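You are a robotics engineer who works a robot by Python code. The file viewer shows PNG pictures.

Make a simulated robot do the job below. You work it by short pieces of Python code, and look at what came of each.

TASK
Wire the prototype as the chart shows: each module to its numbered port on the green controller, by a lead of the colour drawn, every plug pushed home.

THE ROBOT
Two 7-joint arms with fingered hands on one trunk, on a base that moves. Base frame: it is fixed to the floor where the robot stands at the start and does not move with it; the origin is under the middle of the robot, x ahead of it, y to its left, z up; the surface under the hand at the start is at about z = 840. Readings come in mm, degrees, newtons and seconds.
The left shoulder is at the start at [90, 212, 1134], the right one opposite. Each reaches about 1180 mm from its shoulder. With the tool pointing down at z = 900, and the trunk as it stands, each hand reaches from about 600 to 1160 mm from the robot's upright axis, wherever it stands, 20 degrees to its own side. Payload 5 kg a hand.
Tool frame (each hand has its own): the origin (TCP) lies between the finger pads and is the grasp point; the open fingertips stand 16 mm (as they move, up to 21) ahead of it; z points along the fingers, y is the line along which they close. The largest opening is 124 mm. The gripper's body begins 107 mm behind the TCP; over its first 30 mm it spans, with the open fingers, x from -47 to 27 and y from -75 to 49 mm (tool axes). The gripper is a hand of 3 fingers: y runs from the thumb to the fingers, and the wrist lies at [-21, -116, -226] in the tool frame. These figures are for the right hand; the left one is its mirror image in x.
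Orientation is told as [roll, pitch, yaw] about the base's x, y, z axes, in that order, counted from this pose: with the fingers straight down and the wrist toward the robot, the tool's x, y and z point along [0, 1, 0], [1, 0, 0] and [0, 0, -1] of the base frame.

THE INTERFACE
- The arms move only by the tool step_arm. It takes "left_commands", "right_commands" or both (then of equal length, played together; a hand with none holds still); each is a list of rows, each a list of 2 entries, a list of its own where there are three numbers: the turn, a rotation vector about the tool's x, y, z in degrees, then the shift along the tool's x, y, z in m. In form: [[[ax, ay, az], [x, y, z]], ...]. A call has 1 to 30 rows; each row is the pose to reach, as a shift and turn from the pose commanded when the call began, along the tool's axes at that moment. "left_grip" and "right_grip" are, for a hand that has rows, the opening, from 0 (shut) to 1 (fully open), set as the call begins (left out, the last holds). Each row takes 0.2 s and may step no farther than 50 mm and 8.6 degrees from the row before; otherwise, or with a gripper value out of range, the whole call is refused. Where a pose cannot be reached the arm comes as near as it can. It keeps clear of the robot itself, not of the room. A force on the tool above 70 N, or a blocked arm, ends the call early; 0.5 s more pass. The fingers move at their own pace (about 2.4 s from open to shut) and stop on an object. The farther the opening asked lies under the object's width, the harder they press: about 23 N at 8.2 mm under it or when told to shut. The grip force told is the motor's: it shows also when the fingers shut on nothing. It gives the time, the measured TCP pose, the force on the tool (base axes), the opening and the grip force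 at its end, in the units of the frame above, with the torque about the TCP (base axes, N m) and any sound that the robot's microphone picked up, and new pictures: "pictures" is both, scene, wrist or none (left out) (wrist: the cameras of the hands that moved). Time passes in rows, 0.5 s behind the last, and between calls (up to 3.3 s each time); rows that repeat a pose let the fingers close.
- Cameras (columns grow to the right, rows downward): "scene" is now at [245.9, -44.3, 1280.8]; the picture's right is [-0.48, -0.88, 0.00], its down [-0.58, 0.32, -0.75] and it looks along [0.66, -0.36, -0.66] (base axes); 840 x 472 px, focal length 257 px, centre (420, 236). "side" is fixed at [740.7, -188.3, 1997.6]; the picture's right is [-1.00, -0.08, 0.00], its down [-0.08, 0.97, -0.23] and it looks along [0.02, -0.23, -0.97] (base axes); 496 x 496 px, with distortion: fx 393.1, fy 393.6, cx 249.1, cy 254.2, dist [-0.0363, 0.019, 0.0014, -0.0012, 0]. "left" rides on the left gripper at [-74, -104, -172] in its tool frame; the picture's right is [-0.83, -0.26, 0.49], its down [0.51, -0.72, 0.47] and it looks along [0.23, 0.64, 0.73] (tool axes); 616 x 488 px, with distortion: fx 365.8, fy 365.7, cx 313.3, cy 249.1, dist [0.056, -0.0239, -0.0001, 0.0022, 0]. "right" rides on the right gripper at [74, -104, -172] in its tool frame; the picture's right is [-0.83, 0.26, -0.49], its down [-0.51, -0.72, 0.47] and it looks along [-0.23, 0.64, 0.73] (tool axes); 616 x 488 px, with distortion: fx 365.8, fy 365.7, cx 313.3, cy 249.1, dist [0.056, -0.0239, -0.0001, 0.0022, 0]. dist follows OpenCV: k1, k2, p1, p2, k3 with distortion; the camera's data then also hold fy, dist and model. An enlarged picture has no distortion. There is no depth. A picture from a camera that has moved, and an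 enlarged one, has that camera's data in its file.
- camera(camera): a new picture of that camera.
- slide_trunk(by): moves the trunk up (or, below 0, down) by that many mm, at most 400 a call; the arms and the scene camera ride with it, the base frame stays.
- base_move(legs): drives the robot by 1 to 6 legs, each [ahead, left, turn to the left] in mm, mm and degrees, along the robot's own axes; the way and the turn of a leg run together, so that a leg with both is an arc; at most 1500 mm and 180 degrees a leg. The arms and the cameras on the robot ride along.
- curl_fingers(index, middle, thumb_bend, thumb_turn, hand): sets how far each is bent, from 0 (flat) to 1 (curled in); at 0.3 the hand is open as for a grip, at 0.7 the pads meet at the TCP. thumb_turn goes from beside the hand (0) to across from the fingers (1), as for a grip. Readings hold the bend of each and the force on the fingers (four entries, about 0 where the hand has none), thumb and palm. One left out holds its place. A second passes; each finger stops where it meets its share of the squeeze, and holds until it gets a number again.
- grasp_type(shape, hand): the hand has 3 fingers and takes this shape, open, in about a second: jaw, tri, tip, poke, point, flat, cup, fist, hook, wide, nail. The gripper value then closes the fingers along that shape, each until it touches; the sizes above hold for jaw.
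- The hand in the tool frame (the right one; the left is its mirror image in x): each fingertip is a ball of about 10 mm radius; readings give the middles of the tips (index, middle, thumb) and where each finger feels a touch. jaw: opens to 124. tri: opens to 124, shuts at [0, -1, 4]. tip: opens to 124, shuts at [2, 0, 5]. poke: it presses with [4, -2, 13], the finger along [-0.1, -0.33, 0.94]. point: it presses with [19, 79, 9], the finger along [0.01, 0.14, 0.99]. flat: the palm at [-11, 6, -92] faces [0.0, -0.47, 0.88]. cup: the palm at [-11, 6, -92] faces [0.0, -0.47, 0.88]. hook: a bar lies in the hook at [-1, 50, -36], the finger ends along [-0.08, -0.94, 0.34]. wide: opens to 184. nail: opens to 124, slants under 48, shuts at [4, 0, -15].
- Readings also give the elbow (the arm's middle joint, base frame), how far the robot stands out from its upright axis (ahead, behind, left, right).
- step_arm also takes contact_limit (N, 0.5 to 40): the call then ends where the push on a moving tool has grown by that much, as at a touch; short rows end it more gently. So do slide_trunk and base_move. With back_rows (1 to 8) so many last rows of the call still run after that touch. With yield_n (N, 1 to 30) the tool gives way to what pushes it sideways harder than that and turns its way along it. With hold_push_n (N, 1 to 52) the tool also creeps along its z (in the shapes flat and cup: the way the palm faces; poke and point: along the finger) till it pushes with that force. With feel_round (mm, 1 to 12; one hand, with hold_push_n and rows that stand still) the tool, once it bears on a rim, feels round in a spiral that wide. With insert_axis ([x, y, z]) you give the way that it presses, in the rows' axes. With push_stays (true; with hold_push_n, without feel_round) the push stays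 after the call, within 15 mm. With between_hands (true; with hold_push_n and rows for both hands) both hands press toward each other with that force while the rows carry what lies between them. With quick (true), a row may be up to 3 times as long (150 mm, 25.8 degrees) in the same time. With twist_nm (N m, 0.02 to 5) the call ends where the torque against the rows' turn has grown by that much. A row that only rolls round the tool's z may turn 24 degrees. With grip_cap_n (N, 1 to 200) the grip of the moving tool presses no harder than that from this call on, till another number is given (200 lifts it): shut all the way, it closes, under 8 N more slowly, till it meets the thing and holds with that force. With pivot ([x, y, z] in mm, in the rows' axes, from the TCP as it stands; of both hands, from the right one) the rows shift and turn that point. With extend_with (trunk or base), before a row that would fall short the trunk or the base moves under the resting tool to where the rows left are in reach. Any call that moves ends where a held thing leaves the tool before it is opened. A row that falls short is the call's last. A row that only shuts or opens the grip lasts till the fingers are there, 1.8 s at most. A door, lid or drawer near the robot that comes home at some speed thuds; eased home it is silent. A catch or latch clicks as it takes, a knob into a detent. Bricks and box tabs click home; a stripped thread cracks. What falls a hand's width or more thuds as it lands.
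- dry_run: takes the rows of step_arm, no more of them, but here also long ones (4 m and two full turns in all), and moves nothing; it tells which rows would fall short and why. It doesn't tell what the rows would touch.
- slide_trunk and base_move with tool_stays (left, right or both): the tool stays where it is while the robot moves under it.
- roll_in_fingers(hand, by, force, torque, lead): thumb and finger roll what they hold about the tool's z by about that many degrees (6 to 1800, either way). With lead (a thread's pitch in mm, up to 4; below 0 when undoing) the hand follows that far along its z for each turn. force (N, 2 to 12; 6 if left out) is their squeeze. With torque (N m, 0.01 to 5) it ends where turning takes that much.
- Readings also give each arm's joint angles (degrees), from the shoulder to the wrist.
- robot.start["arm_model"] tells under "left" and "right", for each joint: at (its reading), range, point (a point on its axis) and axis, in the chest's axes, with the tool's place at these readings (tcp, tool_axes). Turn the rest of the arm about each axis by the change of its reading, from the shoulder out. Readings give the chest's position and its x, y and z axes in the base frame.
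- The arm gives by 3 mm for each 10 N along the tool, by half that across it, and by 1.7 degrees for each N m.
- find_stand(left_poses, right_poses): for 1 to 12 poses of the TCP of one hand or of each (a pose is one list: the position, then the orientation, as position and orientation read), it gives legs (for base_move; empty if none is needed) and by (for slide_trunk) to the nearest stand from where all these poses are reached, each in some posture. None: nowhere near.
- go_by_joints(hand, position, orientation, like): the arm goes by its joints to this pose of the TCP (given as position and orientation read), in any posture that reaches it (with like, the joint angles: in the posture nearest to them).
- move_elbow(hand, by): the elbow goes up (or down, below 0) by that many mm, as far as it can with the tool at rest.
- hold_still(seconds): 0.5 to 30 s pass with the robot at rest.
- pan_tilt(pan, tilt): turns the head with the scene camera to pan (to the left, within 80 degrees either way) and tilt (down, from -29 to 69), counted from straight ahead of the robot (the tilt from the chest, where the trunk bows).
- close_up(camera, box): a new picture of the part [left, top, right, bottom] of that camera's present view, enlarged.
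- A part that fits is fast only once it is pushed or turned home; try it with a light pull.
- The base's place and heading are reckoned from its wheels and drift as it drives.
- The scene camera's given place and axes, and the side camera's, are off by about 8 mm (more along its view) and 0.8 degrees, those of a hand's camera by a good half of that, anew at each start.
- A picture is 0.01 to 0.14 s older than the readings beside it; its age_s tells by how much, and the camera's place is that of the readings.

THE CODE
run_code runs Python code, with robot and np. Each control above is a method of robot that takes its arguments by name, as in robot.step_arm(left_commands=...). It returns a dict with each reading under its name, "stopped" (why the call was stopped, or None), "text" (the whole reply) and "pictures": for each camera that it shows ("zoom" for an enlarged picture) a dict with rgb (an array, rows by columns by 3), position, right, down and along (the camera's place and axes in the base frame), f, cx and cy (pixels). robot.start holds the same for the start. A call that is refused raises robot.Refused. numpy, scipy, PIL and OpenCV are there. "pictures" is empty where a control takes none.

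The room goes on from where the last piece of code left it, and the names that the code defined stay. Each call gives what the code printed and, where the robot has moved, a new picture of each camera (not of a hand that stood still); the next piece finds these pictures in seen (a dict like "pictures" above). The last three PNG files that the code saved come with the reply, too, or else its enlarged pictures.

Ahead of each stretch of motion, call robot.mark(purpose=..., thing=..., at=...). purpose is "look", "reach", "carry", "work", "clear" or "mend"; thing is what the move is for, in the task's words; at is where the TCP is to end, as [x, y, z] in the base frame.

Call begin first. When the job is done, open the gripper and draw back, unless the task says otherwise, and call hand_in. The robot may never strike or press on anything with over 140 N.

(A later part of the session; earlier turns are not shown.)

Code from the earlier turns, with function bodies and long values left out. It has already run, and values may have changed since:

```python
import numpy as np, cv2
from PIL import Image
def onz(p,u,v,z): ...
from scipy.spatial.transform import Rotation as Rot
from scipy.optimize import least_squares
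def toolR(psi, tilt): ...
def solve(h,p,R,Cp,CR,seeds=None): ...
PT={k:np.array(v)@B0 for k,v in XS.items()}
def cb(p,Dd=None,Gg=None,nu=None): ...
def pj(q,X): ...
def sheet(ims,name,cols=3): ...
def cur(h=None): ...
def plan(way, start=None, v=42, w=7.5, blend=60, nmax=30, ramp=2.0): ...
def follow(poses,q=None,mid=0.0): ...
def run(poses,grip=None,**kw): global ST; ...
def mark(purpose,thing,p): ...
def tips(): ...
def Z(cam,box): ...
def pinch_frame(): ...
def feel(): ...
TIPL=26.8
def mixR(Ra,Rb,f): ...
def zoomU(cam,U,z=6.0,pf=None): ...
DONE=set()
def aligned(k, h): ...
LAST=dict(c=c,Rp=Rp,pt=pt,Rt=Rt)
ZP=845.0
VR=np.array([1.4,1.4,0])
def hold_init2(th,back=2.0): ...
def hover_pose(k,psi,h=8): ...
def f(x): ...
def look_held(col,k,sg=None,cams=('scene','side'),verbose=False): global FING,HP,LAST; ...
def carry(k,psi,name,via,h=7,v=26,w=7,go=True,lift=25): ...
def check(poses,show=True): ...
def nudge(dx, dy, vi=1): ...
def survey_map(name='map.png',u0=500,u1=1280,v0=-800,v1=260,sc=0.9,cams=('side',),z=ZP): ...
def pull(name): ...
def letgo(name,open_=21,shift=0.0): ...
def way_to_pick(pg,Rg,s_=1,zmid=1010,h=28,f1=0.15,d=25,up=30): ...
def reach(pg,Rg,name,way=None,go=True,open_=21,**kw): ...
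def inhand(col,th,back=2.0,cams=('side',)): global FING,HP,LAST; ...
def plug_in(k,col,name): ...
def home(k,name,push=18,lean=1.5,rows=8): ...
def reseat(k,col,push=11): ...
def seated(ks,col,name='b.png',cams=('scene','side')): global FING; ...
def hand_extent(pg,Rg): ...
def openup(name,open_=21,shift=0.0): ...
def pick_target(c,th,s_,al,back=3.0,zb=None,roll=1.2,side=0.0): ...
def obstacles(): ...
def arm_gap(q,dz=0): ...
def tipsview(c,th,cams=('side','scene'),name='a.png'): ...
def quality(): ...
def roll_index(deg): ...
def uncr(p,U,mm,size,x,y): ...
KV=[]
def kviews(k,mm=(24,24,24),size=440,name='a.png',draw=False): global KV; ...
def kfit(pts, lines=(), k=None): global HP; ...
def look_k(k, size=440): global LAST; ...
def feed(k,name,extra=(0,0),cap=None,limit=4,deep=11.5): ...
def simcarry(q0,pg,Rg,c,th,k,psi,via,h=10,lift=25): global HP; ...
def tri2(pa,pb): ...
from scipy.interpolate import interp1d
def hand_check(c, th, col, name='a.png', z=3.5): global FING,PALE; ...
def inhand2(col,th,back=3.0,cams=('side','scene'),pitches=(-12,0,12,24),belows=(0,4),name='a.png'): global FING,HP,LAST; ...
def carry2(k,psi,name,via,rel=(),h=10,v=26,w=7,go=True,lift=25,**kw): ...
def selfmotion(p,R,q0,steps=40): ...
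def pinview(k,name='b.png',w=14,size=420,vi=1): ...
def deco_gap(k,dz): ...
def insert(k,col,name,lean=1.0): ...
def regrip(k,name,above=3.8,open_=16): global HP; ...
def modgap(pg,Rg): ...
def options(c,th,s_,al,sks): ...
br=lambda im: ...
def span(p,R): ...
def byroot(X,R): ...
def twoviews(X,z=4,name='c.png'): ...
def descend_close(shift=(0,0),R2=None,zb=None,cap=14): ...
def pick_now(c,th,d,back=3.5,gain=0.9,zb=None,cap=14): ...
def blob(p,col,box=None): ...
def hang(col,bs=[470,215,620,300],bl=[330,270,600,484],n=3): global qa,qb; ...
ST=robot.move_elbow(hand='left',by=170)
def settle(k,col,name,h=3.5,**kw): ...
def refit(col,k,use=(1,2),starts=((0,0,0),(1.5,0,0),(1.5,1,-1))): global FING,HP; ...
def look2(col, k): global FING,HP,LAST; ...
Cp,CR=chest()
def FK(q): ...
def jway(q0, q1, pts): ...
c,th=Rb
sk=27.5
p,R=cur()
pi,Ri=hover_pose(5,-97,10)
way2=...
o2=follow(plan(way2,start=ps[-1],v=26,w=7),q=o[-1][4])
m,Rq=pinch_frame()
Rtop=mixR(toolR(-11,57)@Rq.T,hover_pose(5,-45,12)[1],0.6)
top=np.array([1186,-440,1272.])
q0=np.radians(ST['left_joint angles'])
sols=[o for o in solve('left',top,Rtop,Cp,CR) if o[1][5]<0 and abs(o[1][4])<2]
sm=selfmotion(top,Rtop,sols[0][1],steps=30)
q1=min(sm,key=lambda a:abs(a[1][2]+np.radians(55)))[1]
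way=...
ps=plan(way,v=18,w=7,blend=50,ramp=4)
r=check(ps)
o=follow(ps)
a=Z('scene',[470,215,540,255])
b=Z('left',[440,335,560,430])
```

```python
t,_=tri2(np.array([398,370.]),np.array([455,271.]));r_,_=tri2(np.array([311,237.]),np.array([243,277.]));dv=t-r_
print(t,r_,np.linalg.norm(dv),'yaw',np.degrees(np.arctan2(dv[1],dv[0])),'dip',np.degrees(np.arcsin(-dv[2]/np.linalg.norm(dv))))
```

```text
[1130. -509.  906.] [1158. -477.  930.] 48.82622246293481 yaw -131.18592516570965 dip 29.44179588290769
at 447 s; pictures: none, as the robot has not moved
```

```python
p,R=cur();R2=Rot.from_euler('z',62,degrees=True).as_matrix()@R;p2=np.array([1158,-392,1228.])
ps=plan([(p2,R2)],v=8,w=5,ramp=4);r=check(ps);o=follow(ps)
if 'every row is in reach' in r['text'] and min(min(a[3][2],a[2][2]) for a in o)>22:
    mark('carry','red lead, its free plug turned to a good place',p2);run(ps);feel()
    a=zoomU('scene',np.array([1170,-440,880.]),z=6);b=zoomU('left',np.array([1170,-440,880.]),z=3);CA,CB=a,b;qa,qb=cb(a),cb(b)
    sheet([Image.fromarray(a['rgb']),Image.fromarray(b['rgb'])],'a.png',2)
```

```text
17 rows; model ok True margin 17 arm clr(chart,table,wall) [392. 510. 134.] hand clr [447. 413.  30.] end q [ 131.   35. -130.   78.   86.  -83.   99.] elbow [ 796. -115. 1551.]
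dry: every row is in reach
t 450.8 stop:  | tcp [1157.9 -391.5 1226.8] F [ 0.2 -0.6 -1.1] w 7.3 gf 5.8 | q [127, 38, -122, 78, 80, -88, 98] elbow [ 805. -105. 1522.]
tips [[-4.3, 11.6, 4.6], [11.3, -3.4, -71.1], [-1.4, -14.2, 3.6]] z [np.float64(1221.3), np.float64(1224.0)] forces [5.3, 0.0, 0.1, 0.0, 5.2, 0.0] touch [[-2.2, 3.2, 5.3], None, [-1.0, -8.9, 2.9]]
at 452 s; pictures: scene, left, side, a.png
```

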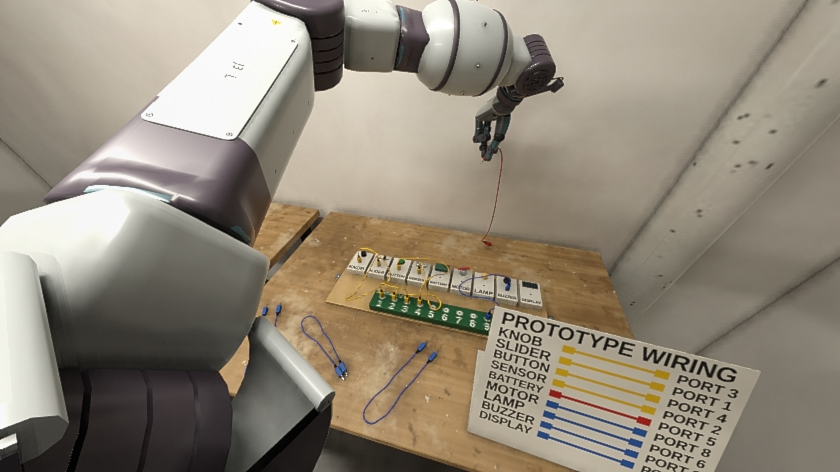

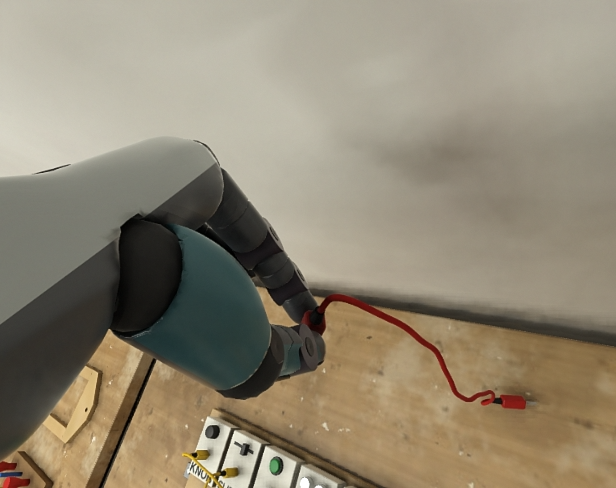

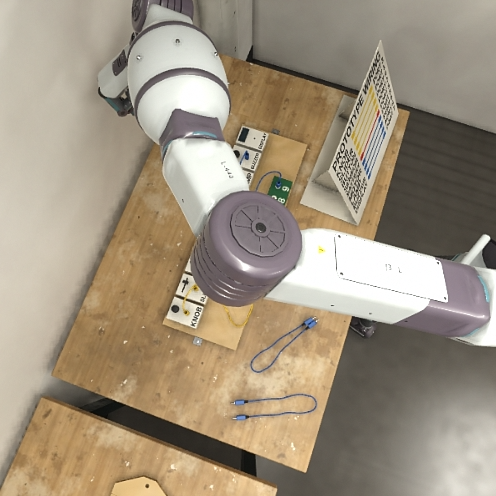

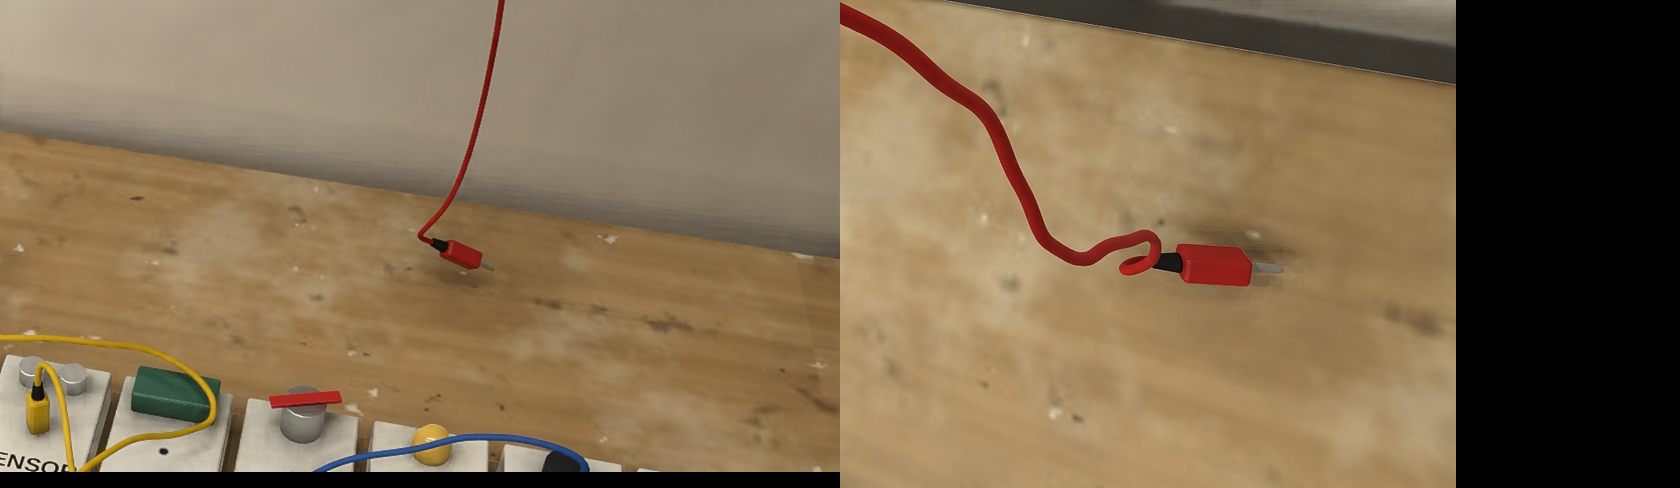

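```python
p,R=cur();pi,Ri=hover_pose(5,-97,9)
way=[(p+[0,0,-42],R),(np.array([1105,-378,1135.]),mixR(R,Ri,0.15)),(np.array([980,-345,1065.]),mixR(R,Ri,0.65)),(np.array([850,-318,1010.]),Ri),(pi+[-27,0,45],Ri),(pi+[-22,0,5],Ri),(pi,Ri)]
ps=plan(way,v=22,w=7,blend=36,ramp=3);r=check(ps);o=follow(ps)
if 'every row is in reach' in r['text'] and min(min(a[3][2],a[2][2]) for a in o)>22:
    mark('carry','red BATTERY lead to port 5',pi);run(ps);feel();look_held('R',5);pinview(5)
```

```text
29 rows; model ok True margin 25 arm clr(chart,table,wall) [299. 144. 159.] hand clr [186.  32.  75.] end q [  91.   68. -111.   96.  138.  -54.  -49.] elbow [ 727.  111. 1315.]
dry: every row is in reach
t 459.6 stop:  | tcp [ 841.1 -313.1  917.5] F [-0.6  0.5 -0.7] w 6.0 gf 6.2 | q [90, 68, -110, 97, 138, -53, -49] elbow [ 729.  109. 1316.]
tips [[-2.8, 10.1, 4.8], [11.3, -3.4, -71.1], [-1.4, -14.2, 3.6]] z [np.float64(914.8), np.float64(915.5)] forces [5.3, 0.0, 0.1, 0.1, 5.2, 0.1] touch [[-2.1, 4.8, 4.6], None, [-0.9, -7.7, 4.6]]
fit change [ 0.8 -2.1  0.8 -3.9  7.9  0.7] | tip-socket [ 3.45 -0.96  8.79] | tilt u,v deg [ 8.  -1.6] | rel pinch [2.2 1.5 4.3] | vis-read [ 3.   1.2 -0.2]
px per mm 15.2
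at 460 s; pictures: scene, left, side, a.png, b.png
```

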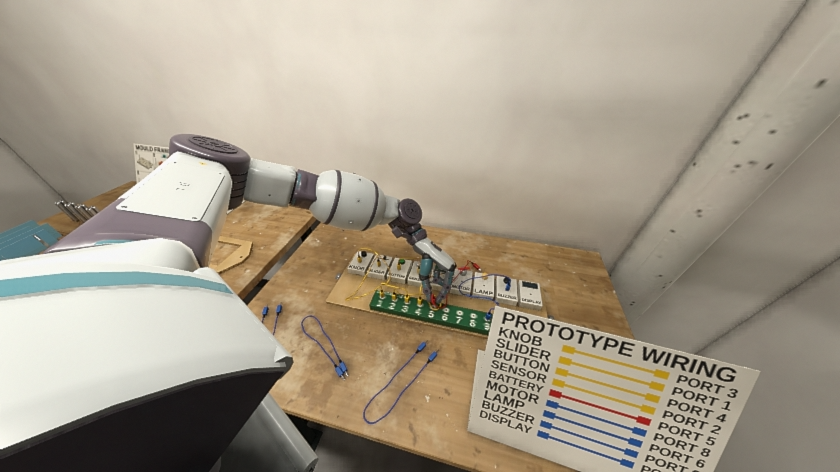

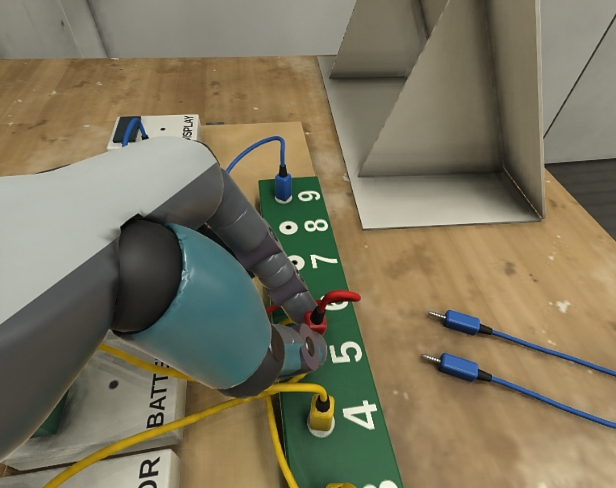

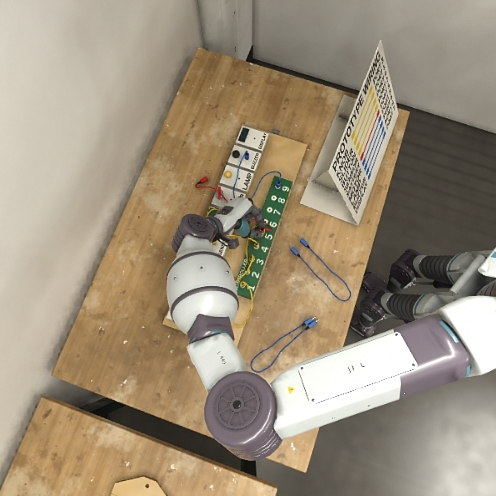

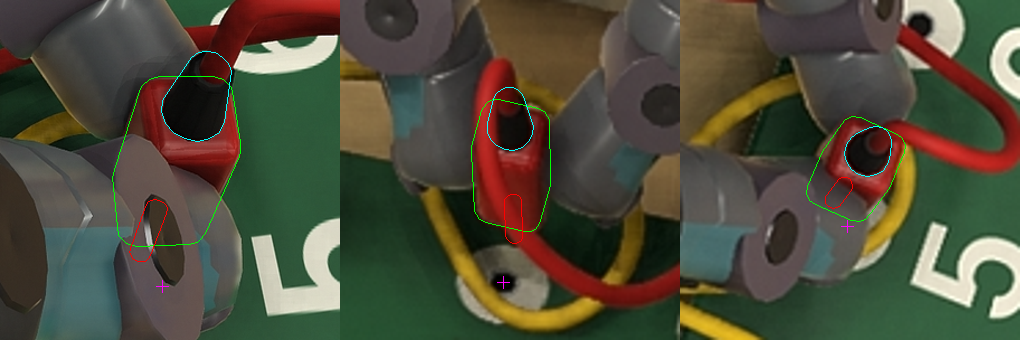

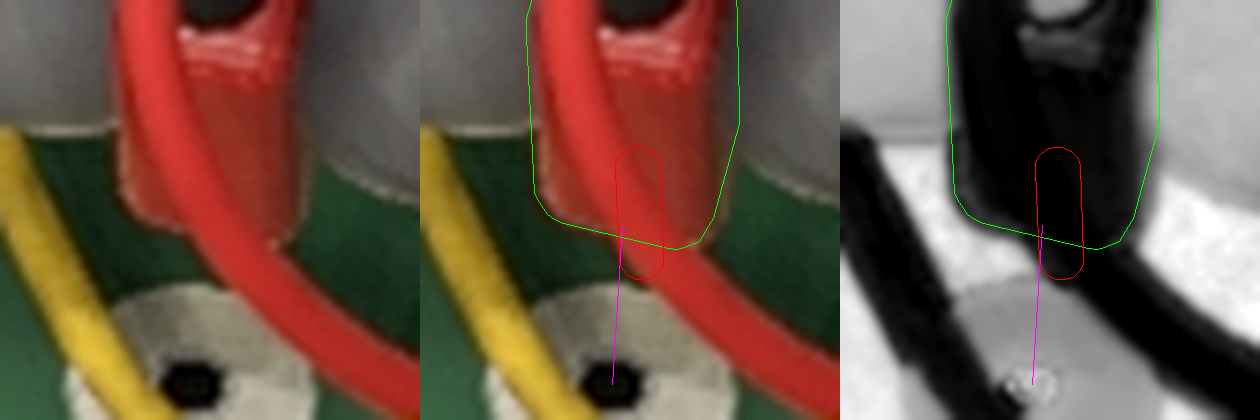

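```python
settle(5,'R','red BATTERY lead to port 5',h=3.5)
kviews(5,mm=(26,26,26),size=500,name='c.png')
```

```text
t 461.0 stop:  | tcp [ 842.3 -314.   910.7] F [ 0.1 -0.5 -0.6] w 6.0 gf 6.9 | q [89, 64, -110, 91, 142, -60, -48] elbow [ 740.   88. 1303.]
fit change [ 0.3  0.2 -0.4 -2.1  1.9  0.2] | tip-socket [1.79 0.03 3.62] | tilt u,v deg [1.8 0.3] | rel pinch [2.4 1.5 4. ] | vis-read [3.4 2.3 0.8]
px per mm 15.1
at 461 s; pictures: scene, left, side, a.png, b.png, c.png
```

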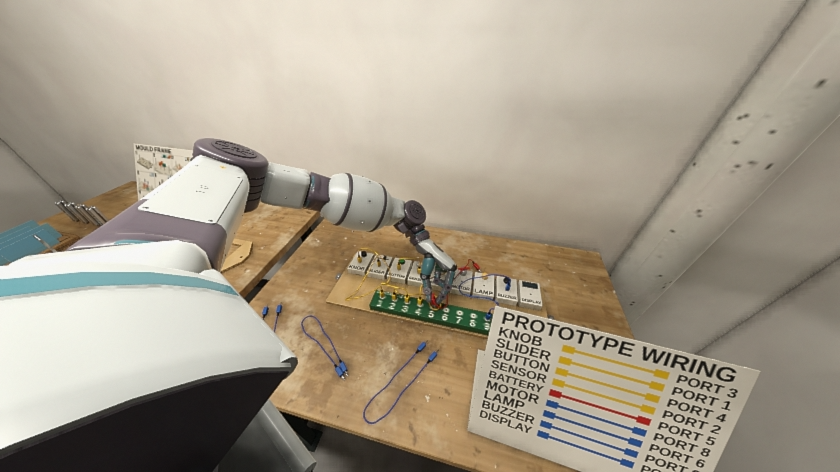

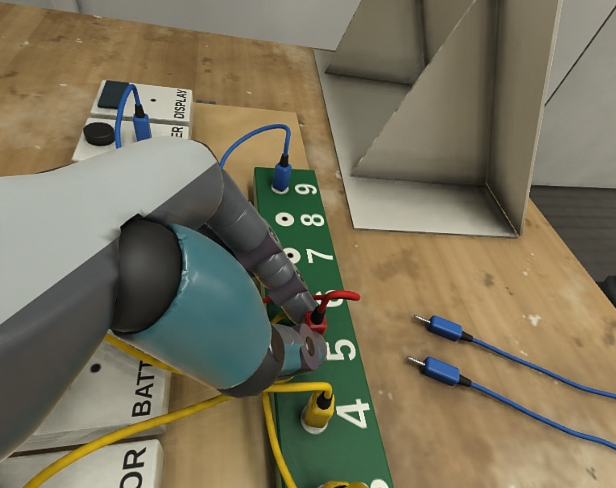

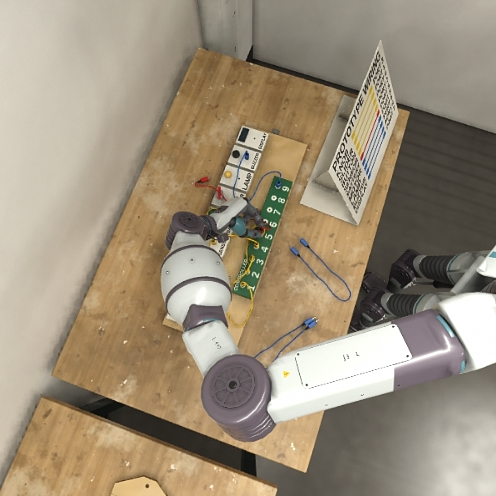

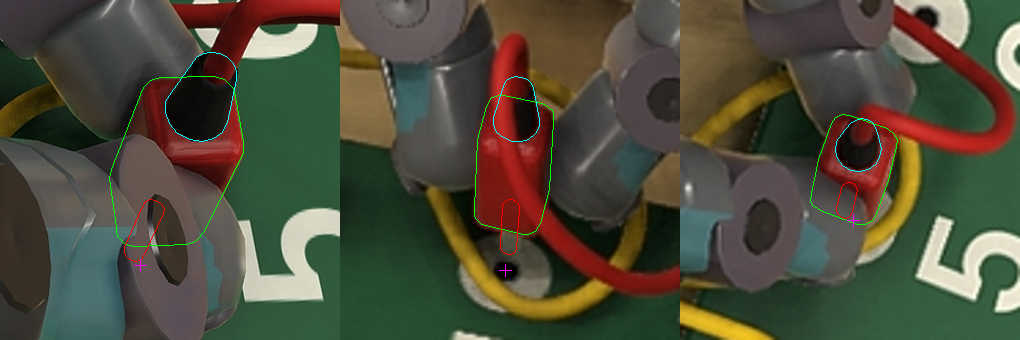

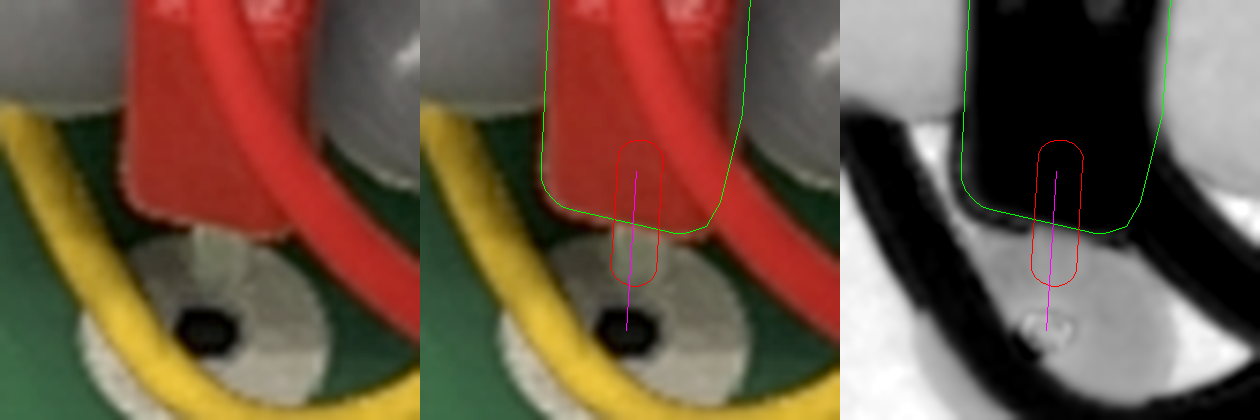

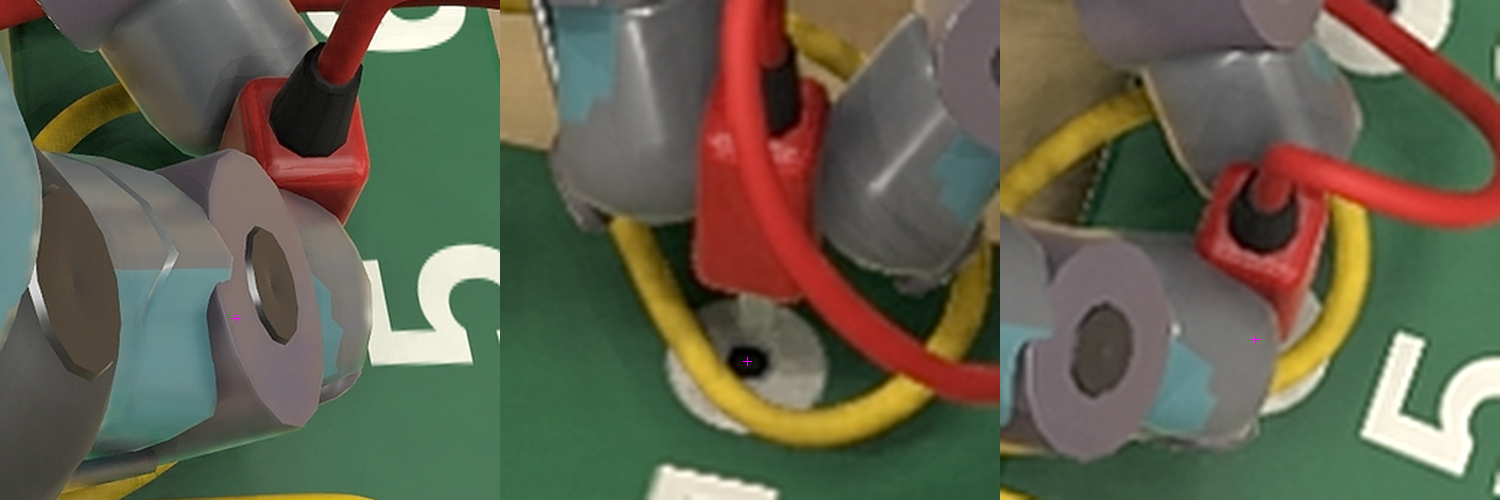

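```python
def kpx(i,x,y): q,l,t,sc,size=KV[i];return np.array([(x-i*size)/sc-0.5+l,y/sc-0.5+t])
qa,qb=KV[1][0],KV[2][0]
ca=[(625,235),(660,305),(700,365),(745,410),(800,428),(860,415),(920,375),(965,305)]
cbb=np.array([kpx(2,*x) for x in[(1130,470),(1175,455),(1230,425),(1285,380),(1325,340),(1350,280),(1352,220),(1335,170)]]);fb=interp1d(np.arange(len(cbb)),cbb,axis=0)
def tri3(pa,pb):
    s=least_squares(lambda X:np.r_[pj(qa,X)[0][0]-pa,pj(qb,X)[0][0]-pb],PT[5]);return s.x,np.abs(s.fun).sum()
for x in ca:
    X,e=min((tri3(kpx(1,*x),fb(t)) for t in np.linspace(0,len(cbb)-1,60)),key=lambda r:r[1]);print((X-PT[5]).round(1),round(e,2),round(np.linalg.norm((X-PT[5])[:2]),1))
print('plug y yaw',np.degrees(np.arctan2(LAST['Rp'][1,1],LAST['Rp'][0,1])))
```

```text
[-3.9 12.9 23. ] 0.25 13.4
[-3.6  9.  11.8] 0.4 9.7
[-5.   4.1  5. ] 0.25 6.5
[-6.6 -1.   1.1] 0.06 6.6
[-7.2 -6.8  0.9] 0.69 9.9
[ -6.3 -12.9   4. ] 0.07 14.3
[ -2.4 -18.3   7.6] 0.39 18.5
[ -1.1 -19.   15.8] 17.57 19.1
plug y yaw -90.76709000776756
at 461 s; pictures: none, as the robot has not moved
```

```python
nudge(0.3,0.3)
h0=(LAST['c']+TIPL*LAST['Rp'][:,0]-PT[5])[2];pa,Ra=aligned(5,0);p,R=cur()
pts=[(0,0,2.2),(-1.5,0.5,1.0),(-5,1.5,0.9),(-9,2.5,0.9),(-13,3.5,0.9),(-16,4,0.9),(-16,4,0.9),(-13,3.5,2.5),(-8,2,3.8),(-3,0.7,3.8),(0,0,3.6),(0,0,3.5)]
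mark('work','push the yellow loop off port 5',pa+[0,0,3.5]);run([(pa+np.array(x),Ra) for x in pts]);look_held('R',5);pinview(5);kviews(5,mm=(26,26,26),size=500,name='c.png')
```

```text
tip moved by [-0.11 -0.33  0.  ] tilt [ 1.7 -0.1]
t 463.7 stop:  | tcp [ 841.1 -311.9  912.1] F [-0.5  0.1 -0.4] w 6.0 gf 6.1 | q [89, 64, -110, 90, 144, -61, -48] elbow [ 748.   85. 1300.]
fit change [-1.3 -0.7 -0.3  0.7 -0.4  0.1] | tip-socket [-0.95  0.75  4.76] | tilt u,v deg [-0.4  0.1] | rel pinch [1.1 0.8 3.7] | vis-read [ 2.7  0.2 -1. ]
px per mm 15.2
at 464 s; pictures: scene, side, a.png, b.png, c.png
```

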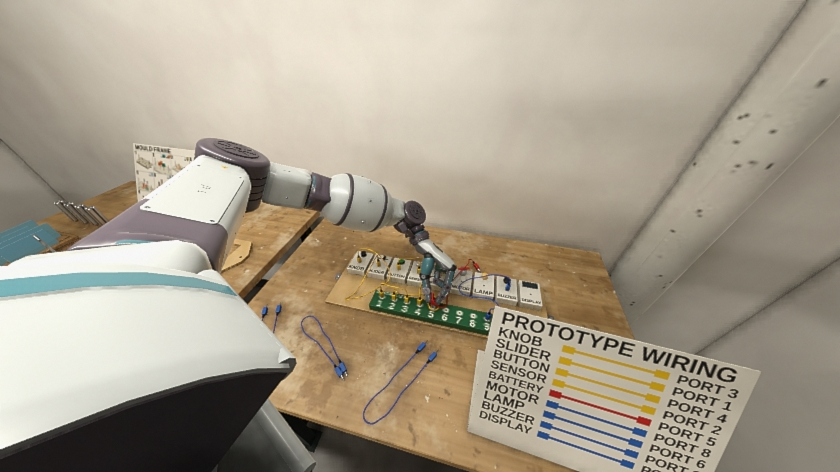

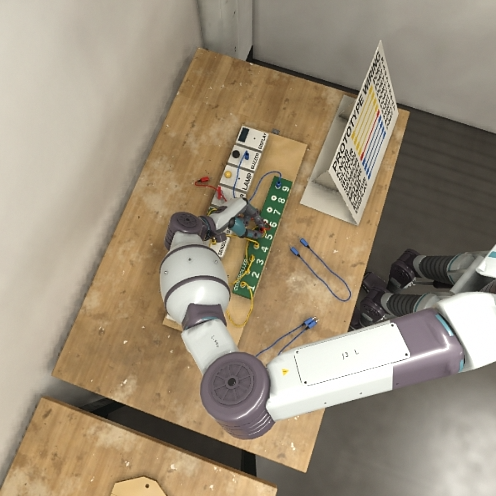

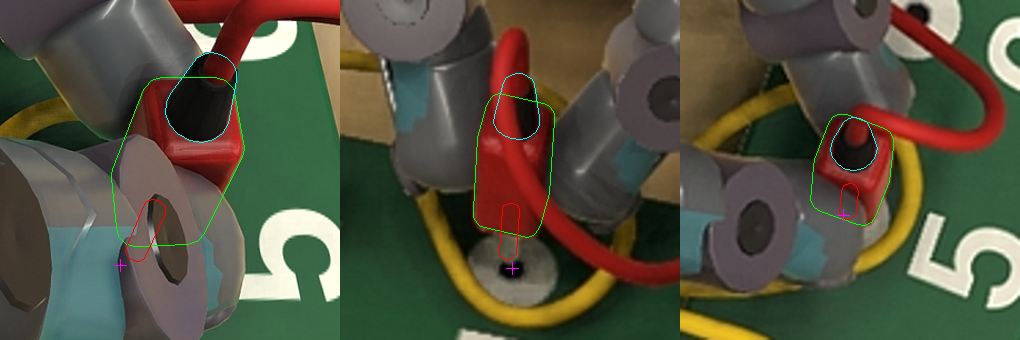

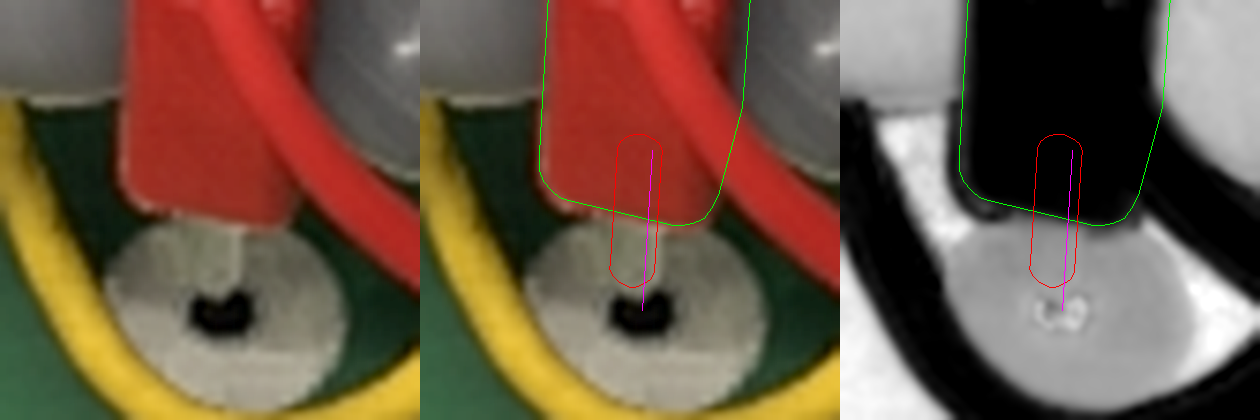

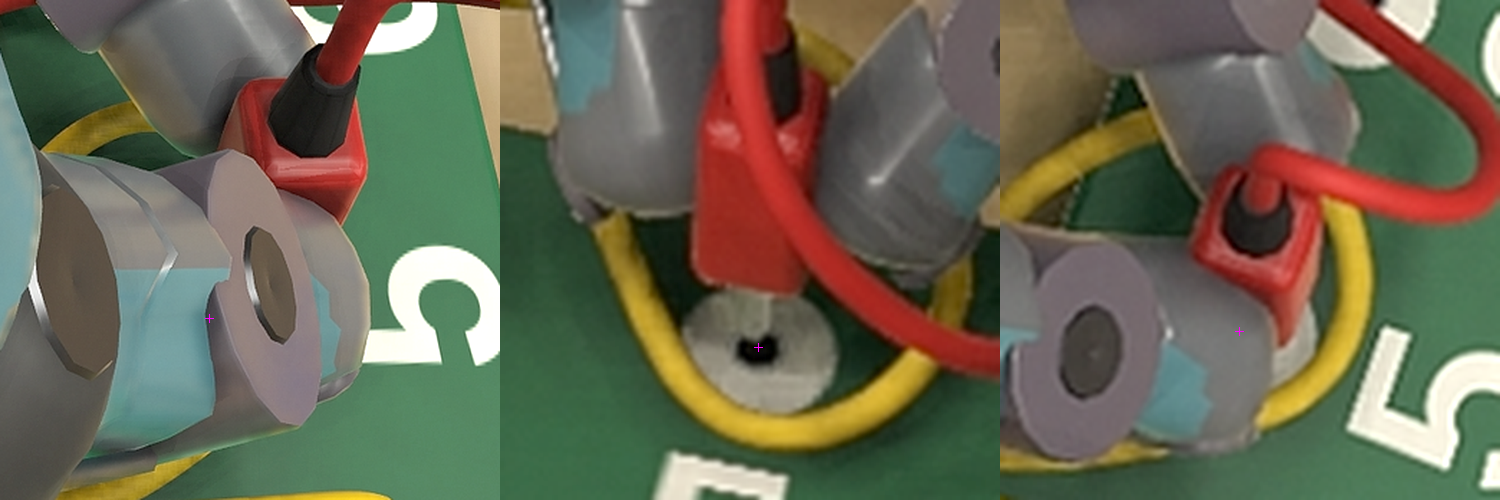

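```python
nudge(0.3,0.3);LAST['c']=LAST['c']+[0,0,-0.5]
feed(5,'red plug into port 5',limit=3.5,deep=8.5);feel();look_held('R',5);pinview(5)
```

```text
tip moved by [-0.22 -0.37  0.  ] tilt [-0.6 -0.3]
t 466.4 stop: stopped in row 11 (left hand): the force on the tool changed by as much as  | tcp [ 843.4 -313.4  903.4] F [ 0.  -0.1 -0.3] w 3.5 gf 5.4 | q [88, 63, -110, 89, 143, -60, -48] elbow [ 747.   83. 1299.]
depth about 4.5
tips [[-2.8, 11.5, 5.8], [12.2, -3.2, -67.5], [-1.4, -14.2, 3.6]] z [np.float64(900.1), np.float64(902.7)] forces [5.3, 0.0, 0.1, 0.0, 5.1, 0.0] touch [[-2.3, 4.0, 5.2], None, [-0.1, -8.0, 3.9]]
fit change [ 0.9  0.4  0.4  1.6 -1.3 -1.4] | tip-socket [-0.04  0.46 -4.8 ] | tilt u,v deg [-0.9  1.8] | rel pinch [1.7 0.7 3.8] | vis-read [ 2.   1.1 -0.9]
px per mm 15.1
at 466 s; pictures: scene, left, side, a.png, b.png
```

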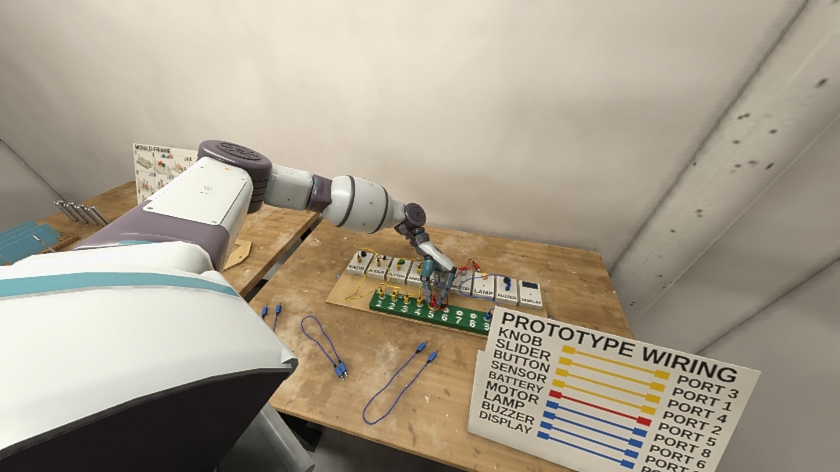

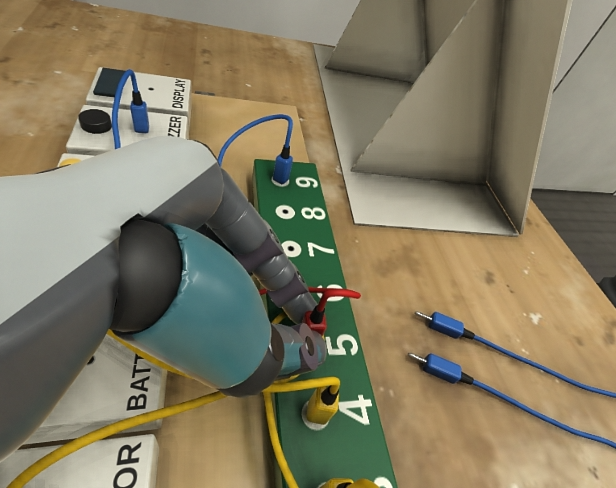

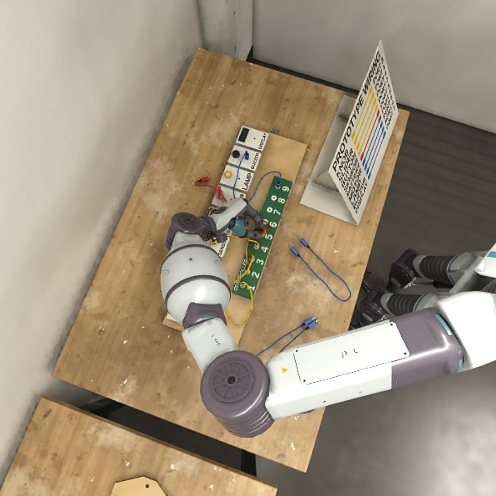

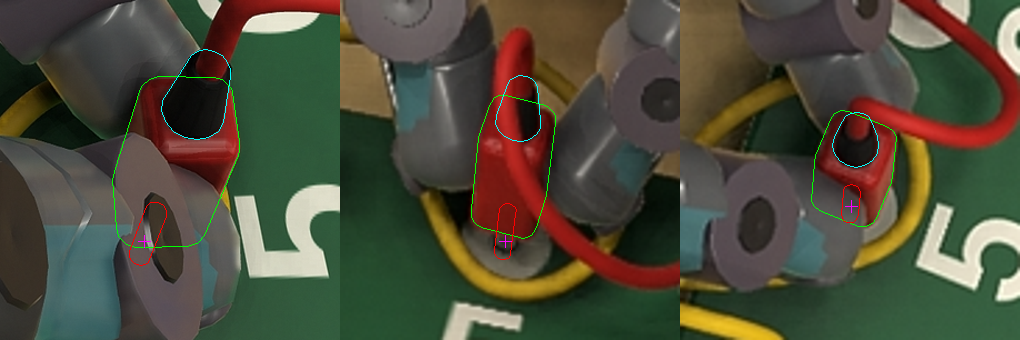

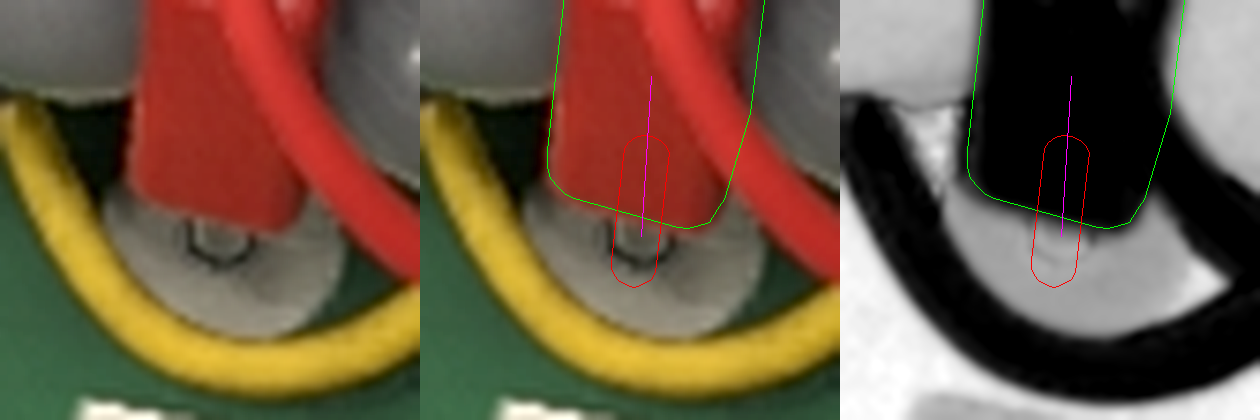

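```python
def deeper(k,name,col,cap=14,off=(0,0)):
    p,R=cur();mark('work',name,p+[0,0,-3])
    run([(p+[off[0]*i/5,off[1]*i/5,-1.0*max(0,i-1)],R) for i in range(1,6)],grip=0.0,contact_limit=6,grip_cap_n=cap);return look_held(col,k)
tip=deeper(5,'red plug into port 5','R',off=(-0.5,0.6))
if tip[2]<-6:
    regrip(5,'red plug into port 5',above=8.0);tip=look_held('R',5)
    if tip[2]<-5 and abs(np.degrees(LAST['Rp'][:2,0])).max()<5:
        snap=home(5,'red plug into port 5',lean=0.01,rows=7);tip=look_held('R',5)
        if snap and tip[2]<-12.4: DONE.add(5)
print(DONE)
```

```text
t 467.9 stop:  | tcp [ 842.7 -314.2  900.7] F [0.9 0.9 2.3] w 2.2 gf 14.2 | q [88, 63, -110, 89, 143, -60, -48] elbow [ 748.   82. 1297.]
fit change [-0.6  0.  -0.   2.1  1.4  0.4] | tip-socket [ 0.04  0.24 -6.9 ] | tilt u,v deg [0.3 1.2] | rel pinch [0.9 0.7 3.3] | vis-read [ 2.2  2.  -0.8]
shift [-3.7 -0.2  7. ]
t 470.2 stop:  | tcp [ 839.1 -313.2  906.8] F [-0.6  0.2 -0.2] w 14.1 gf 0.0 | q [88, 64, -110, 90, 143, -60, -48] elbow [ 744.   85. 1301.]
t 471.9 stop:  | tcp [ 838.5 -312.6  906.2] F [-0.8  0.5  0.3] w 5.5 gf 22.9 | q [88, 64, -110, 90, 143, -60, -48] elbow [ 744.   88. 1296.]
tips [[-4.0, 10.1, 4.5], [12.1, -4.8, -68.3], [0.6, -14.1, 2.3]] z [np.float64(904.8), np.float64(905.1)] forces [20.8, 0.1, 0.0, 0.0, 21.4, 0.0] touch [[-1.5, 5.4, 5.5], None, [-0.7, -7.0, 3.7]]
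fit change [-0.9  1.8  0.4 -0.3 -0.1 -0.8] | tip-socket [-0.25 -0.07 -6.83] | tilt u,v deg [0.3 2.1] | rel pinch [8.  2.9 1.5] | vis-read [ 2.9  0.9 -0. ]
t 473.6 stop:  | tcp [ 839.2 -311.7  900.1] F [ 2.8  1.3 15.5] w 5.3 gf 22.7 | q [87, 63, -109, 89, 143, -60, -48] elbow [ 744.   83. 1296.]
pressed 6.1 snap False
tips [[-4.0, 10.1, 4.5], [11.8, -4.0, -71.1], [-1.1, -15.2, 4.3]] z [np.float64(898.8), np.float64(898.7)] forces [24.0, 0.1, 0.0, 0.0, 26.7, 0.0] touch [[-2.3, 4.8, 5.1], None, [-1.2, -6.5, 3.5]]
fit change [-1.5 -0.5  0.4 -1.   0.  -0.6] | tip-socket [ -0.17   0.06 -11.22] | tilt u,v deg [0.3 2.6] | rel pinch [6.3 2.8 0.6] | vis-read [ 2.6 -0.6  0.1]
{1, 2, 3, 'button', 4, 'sensor', 'buzzer', 'knob', 9, 'slider'}
at 474 s; pictures: scene, left, side, a.png
```

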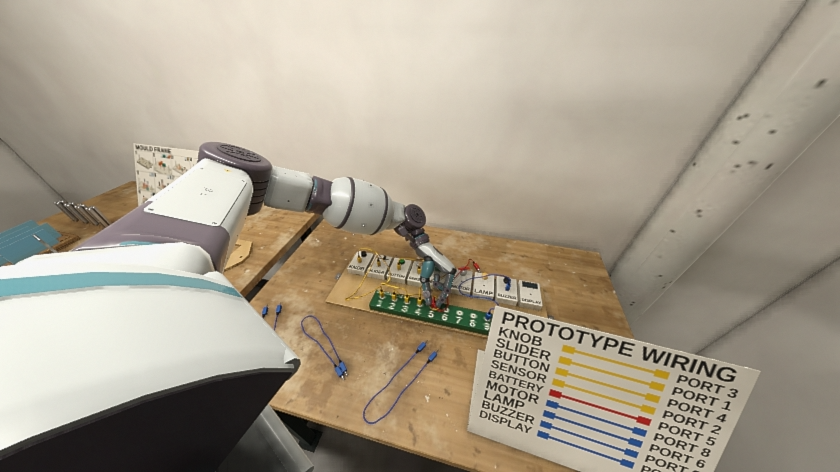

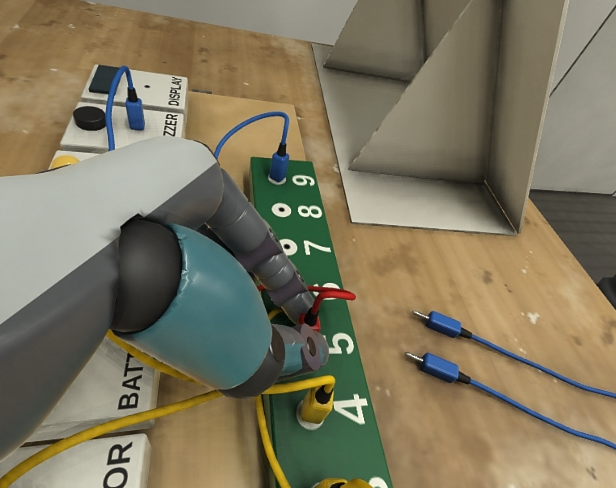

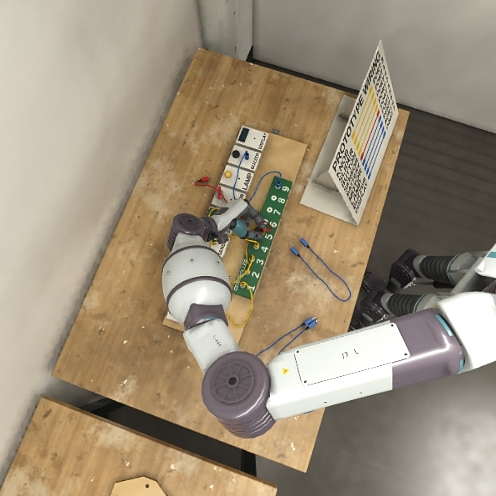

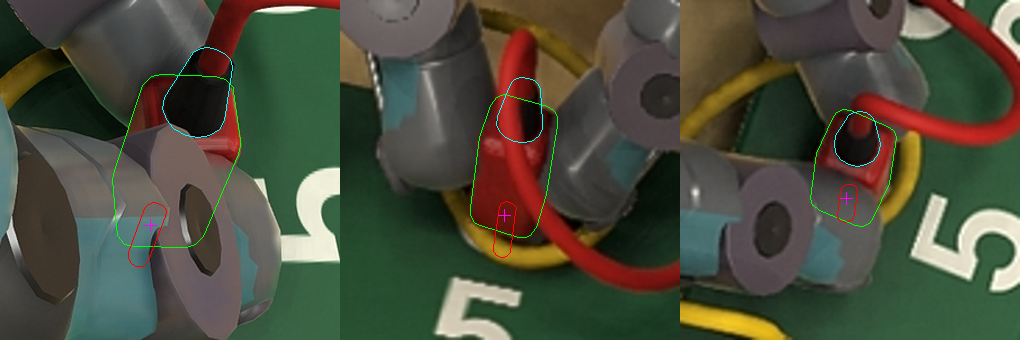

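```python
import inspect
print(cur())
```

```text
(array([ 839.22, -311.68,  900.1 ]), array([[ 0.73,  0.09, -0.67],
       [ 0.11, -0.99, -0.01],
       [-0.67, -0.07, -0.74]]))
at 474 s; pictures: none, as the robot has not moved
```

```python
X=PT[5]+[0,0,8]
ims=[]
for cam,z in (('left',3),('scene',6),('side',6)):
    a=zoomU(cam,X,z=z);im=Image.fromarray(a['rgb']);print(im.size);ims.append(im)
ims[0].save('a.png');ims[1].save('b.png');ims[2].save('c.png')
```

```text
(616, 488)
(840, 472)
(496, 496)
at 474 s; pictures: a.png, b.png, c.png
```

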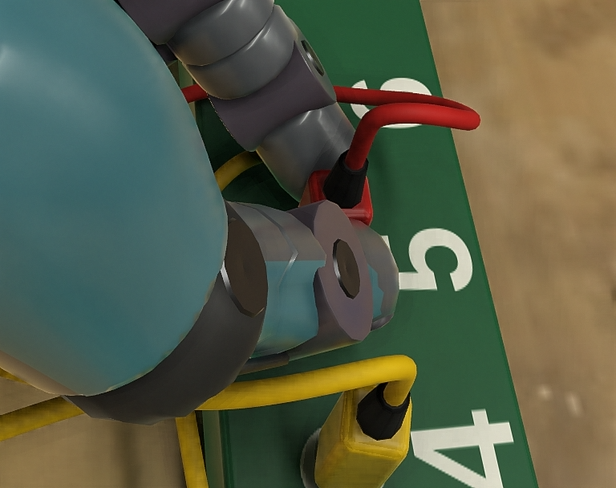

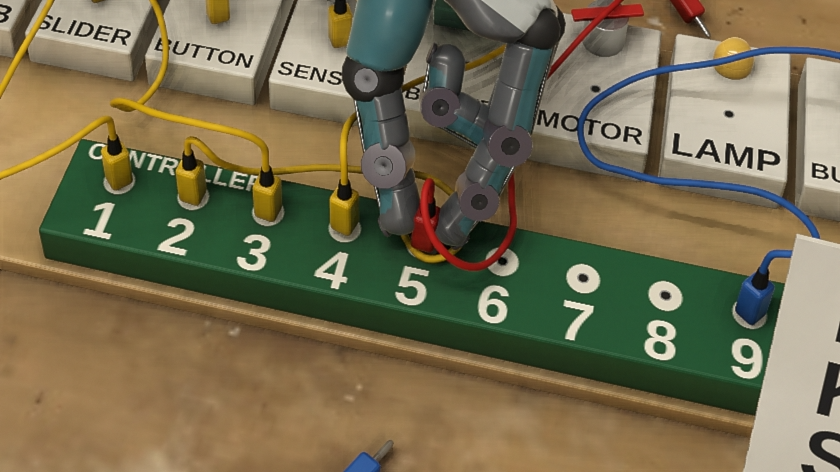

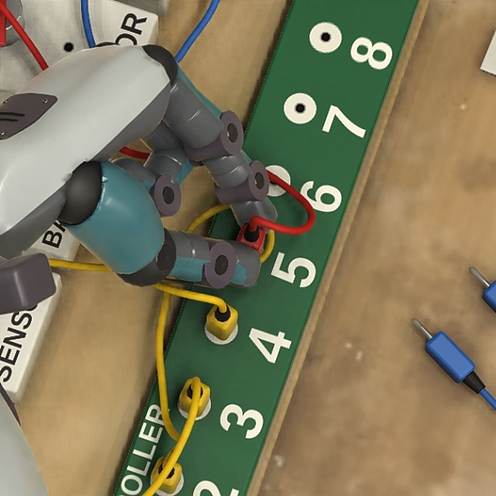

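```python
ims=[]
for cam in ('scene','side'):
    a=zoomU(cam,X,z=6);P=pj(a,[X])[0][0];w=55 if cam=='scene' else 45
    im=Image.fromarray(a['rgb']).crop((int(P[0])-w,int(P[1])-w,int(P[0])+w,int(P[1])+w)).resize((660,660),Image.LANCZOS);ims.append(im)
sheet(ims,'a.png',2)
feel()
p,R=cur();T=tips();print([(p+R@t+VR).round(1) for t in T]);print(PT[5])
```

```text
tips [[-4.0, 10.1, 4.5], [11.8, -4.0, -71.1], [-1.1, -15.2, 4.3]] z [np.float64(898.8), np.float64(898.7)] forces [24.0, 0.1, 0.0, 0.0, 26.7, 0.0] touch [[-2.3, 4.8, 5.1], None, [-1.2, -6.5, 3.5]]
[array([ 835.6, -320.8,  898.8]), array([ 896.8, -304.3,  945. ]), array([ 835.6, -295.3,  898.7])]
[ 836.25 -311.34  876.86]
at 474 s; pictures: a.png
```

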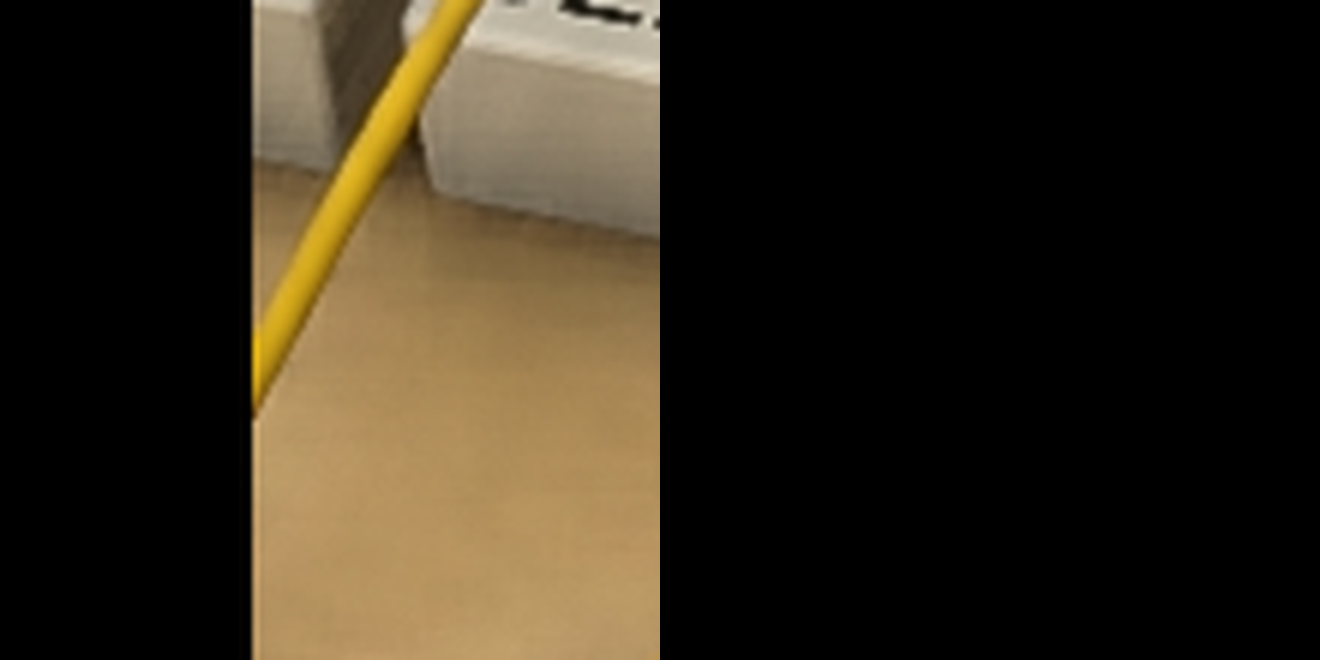

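```python
X5=PT[5]+[0,0,8];ims=[]
for cam,P,w in (('scene',(428,235),50),('side',(248,240),45)):
    a=zoomU(cam,X5,z=6)
    im=Image.fromarray(a['rgb']).crop((int(P[0])-w,int(P[1])-w,int(P[0])+w,int(P[1])+w)).resize((660,660),Image.LANCZOS);ims.append(im)
sheet(ims,'a.png',2)
```

```text
at 474 s; pictures: a.png
```

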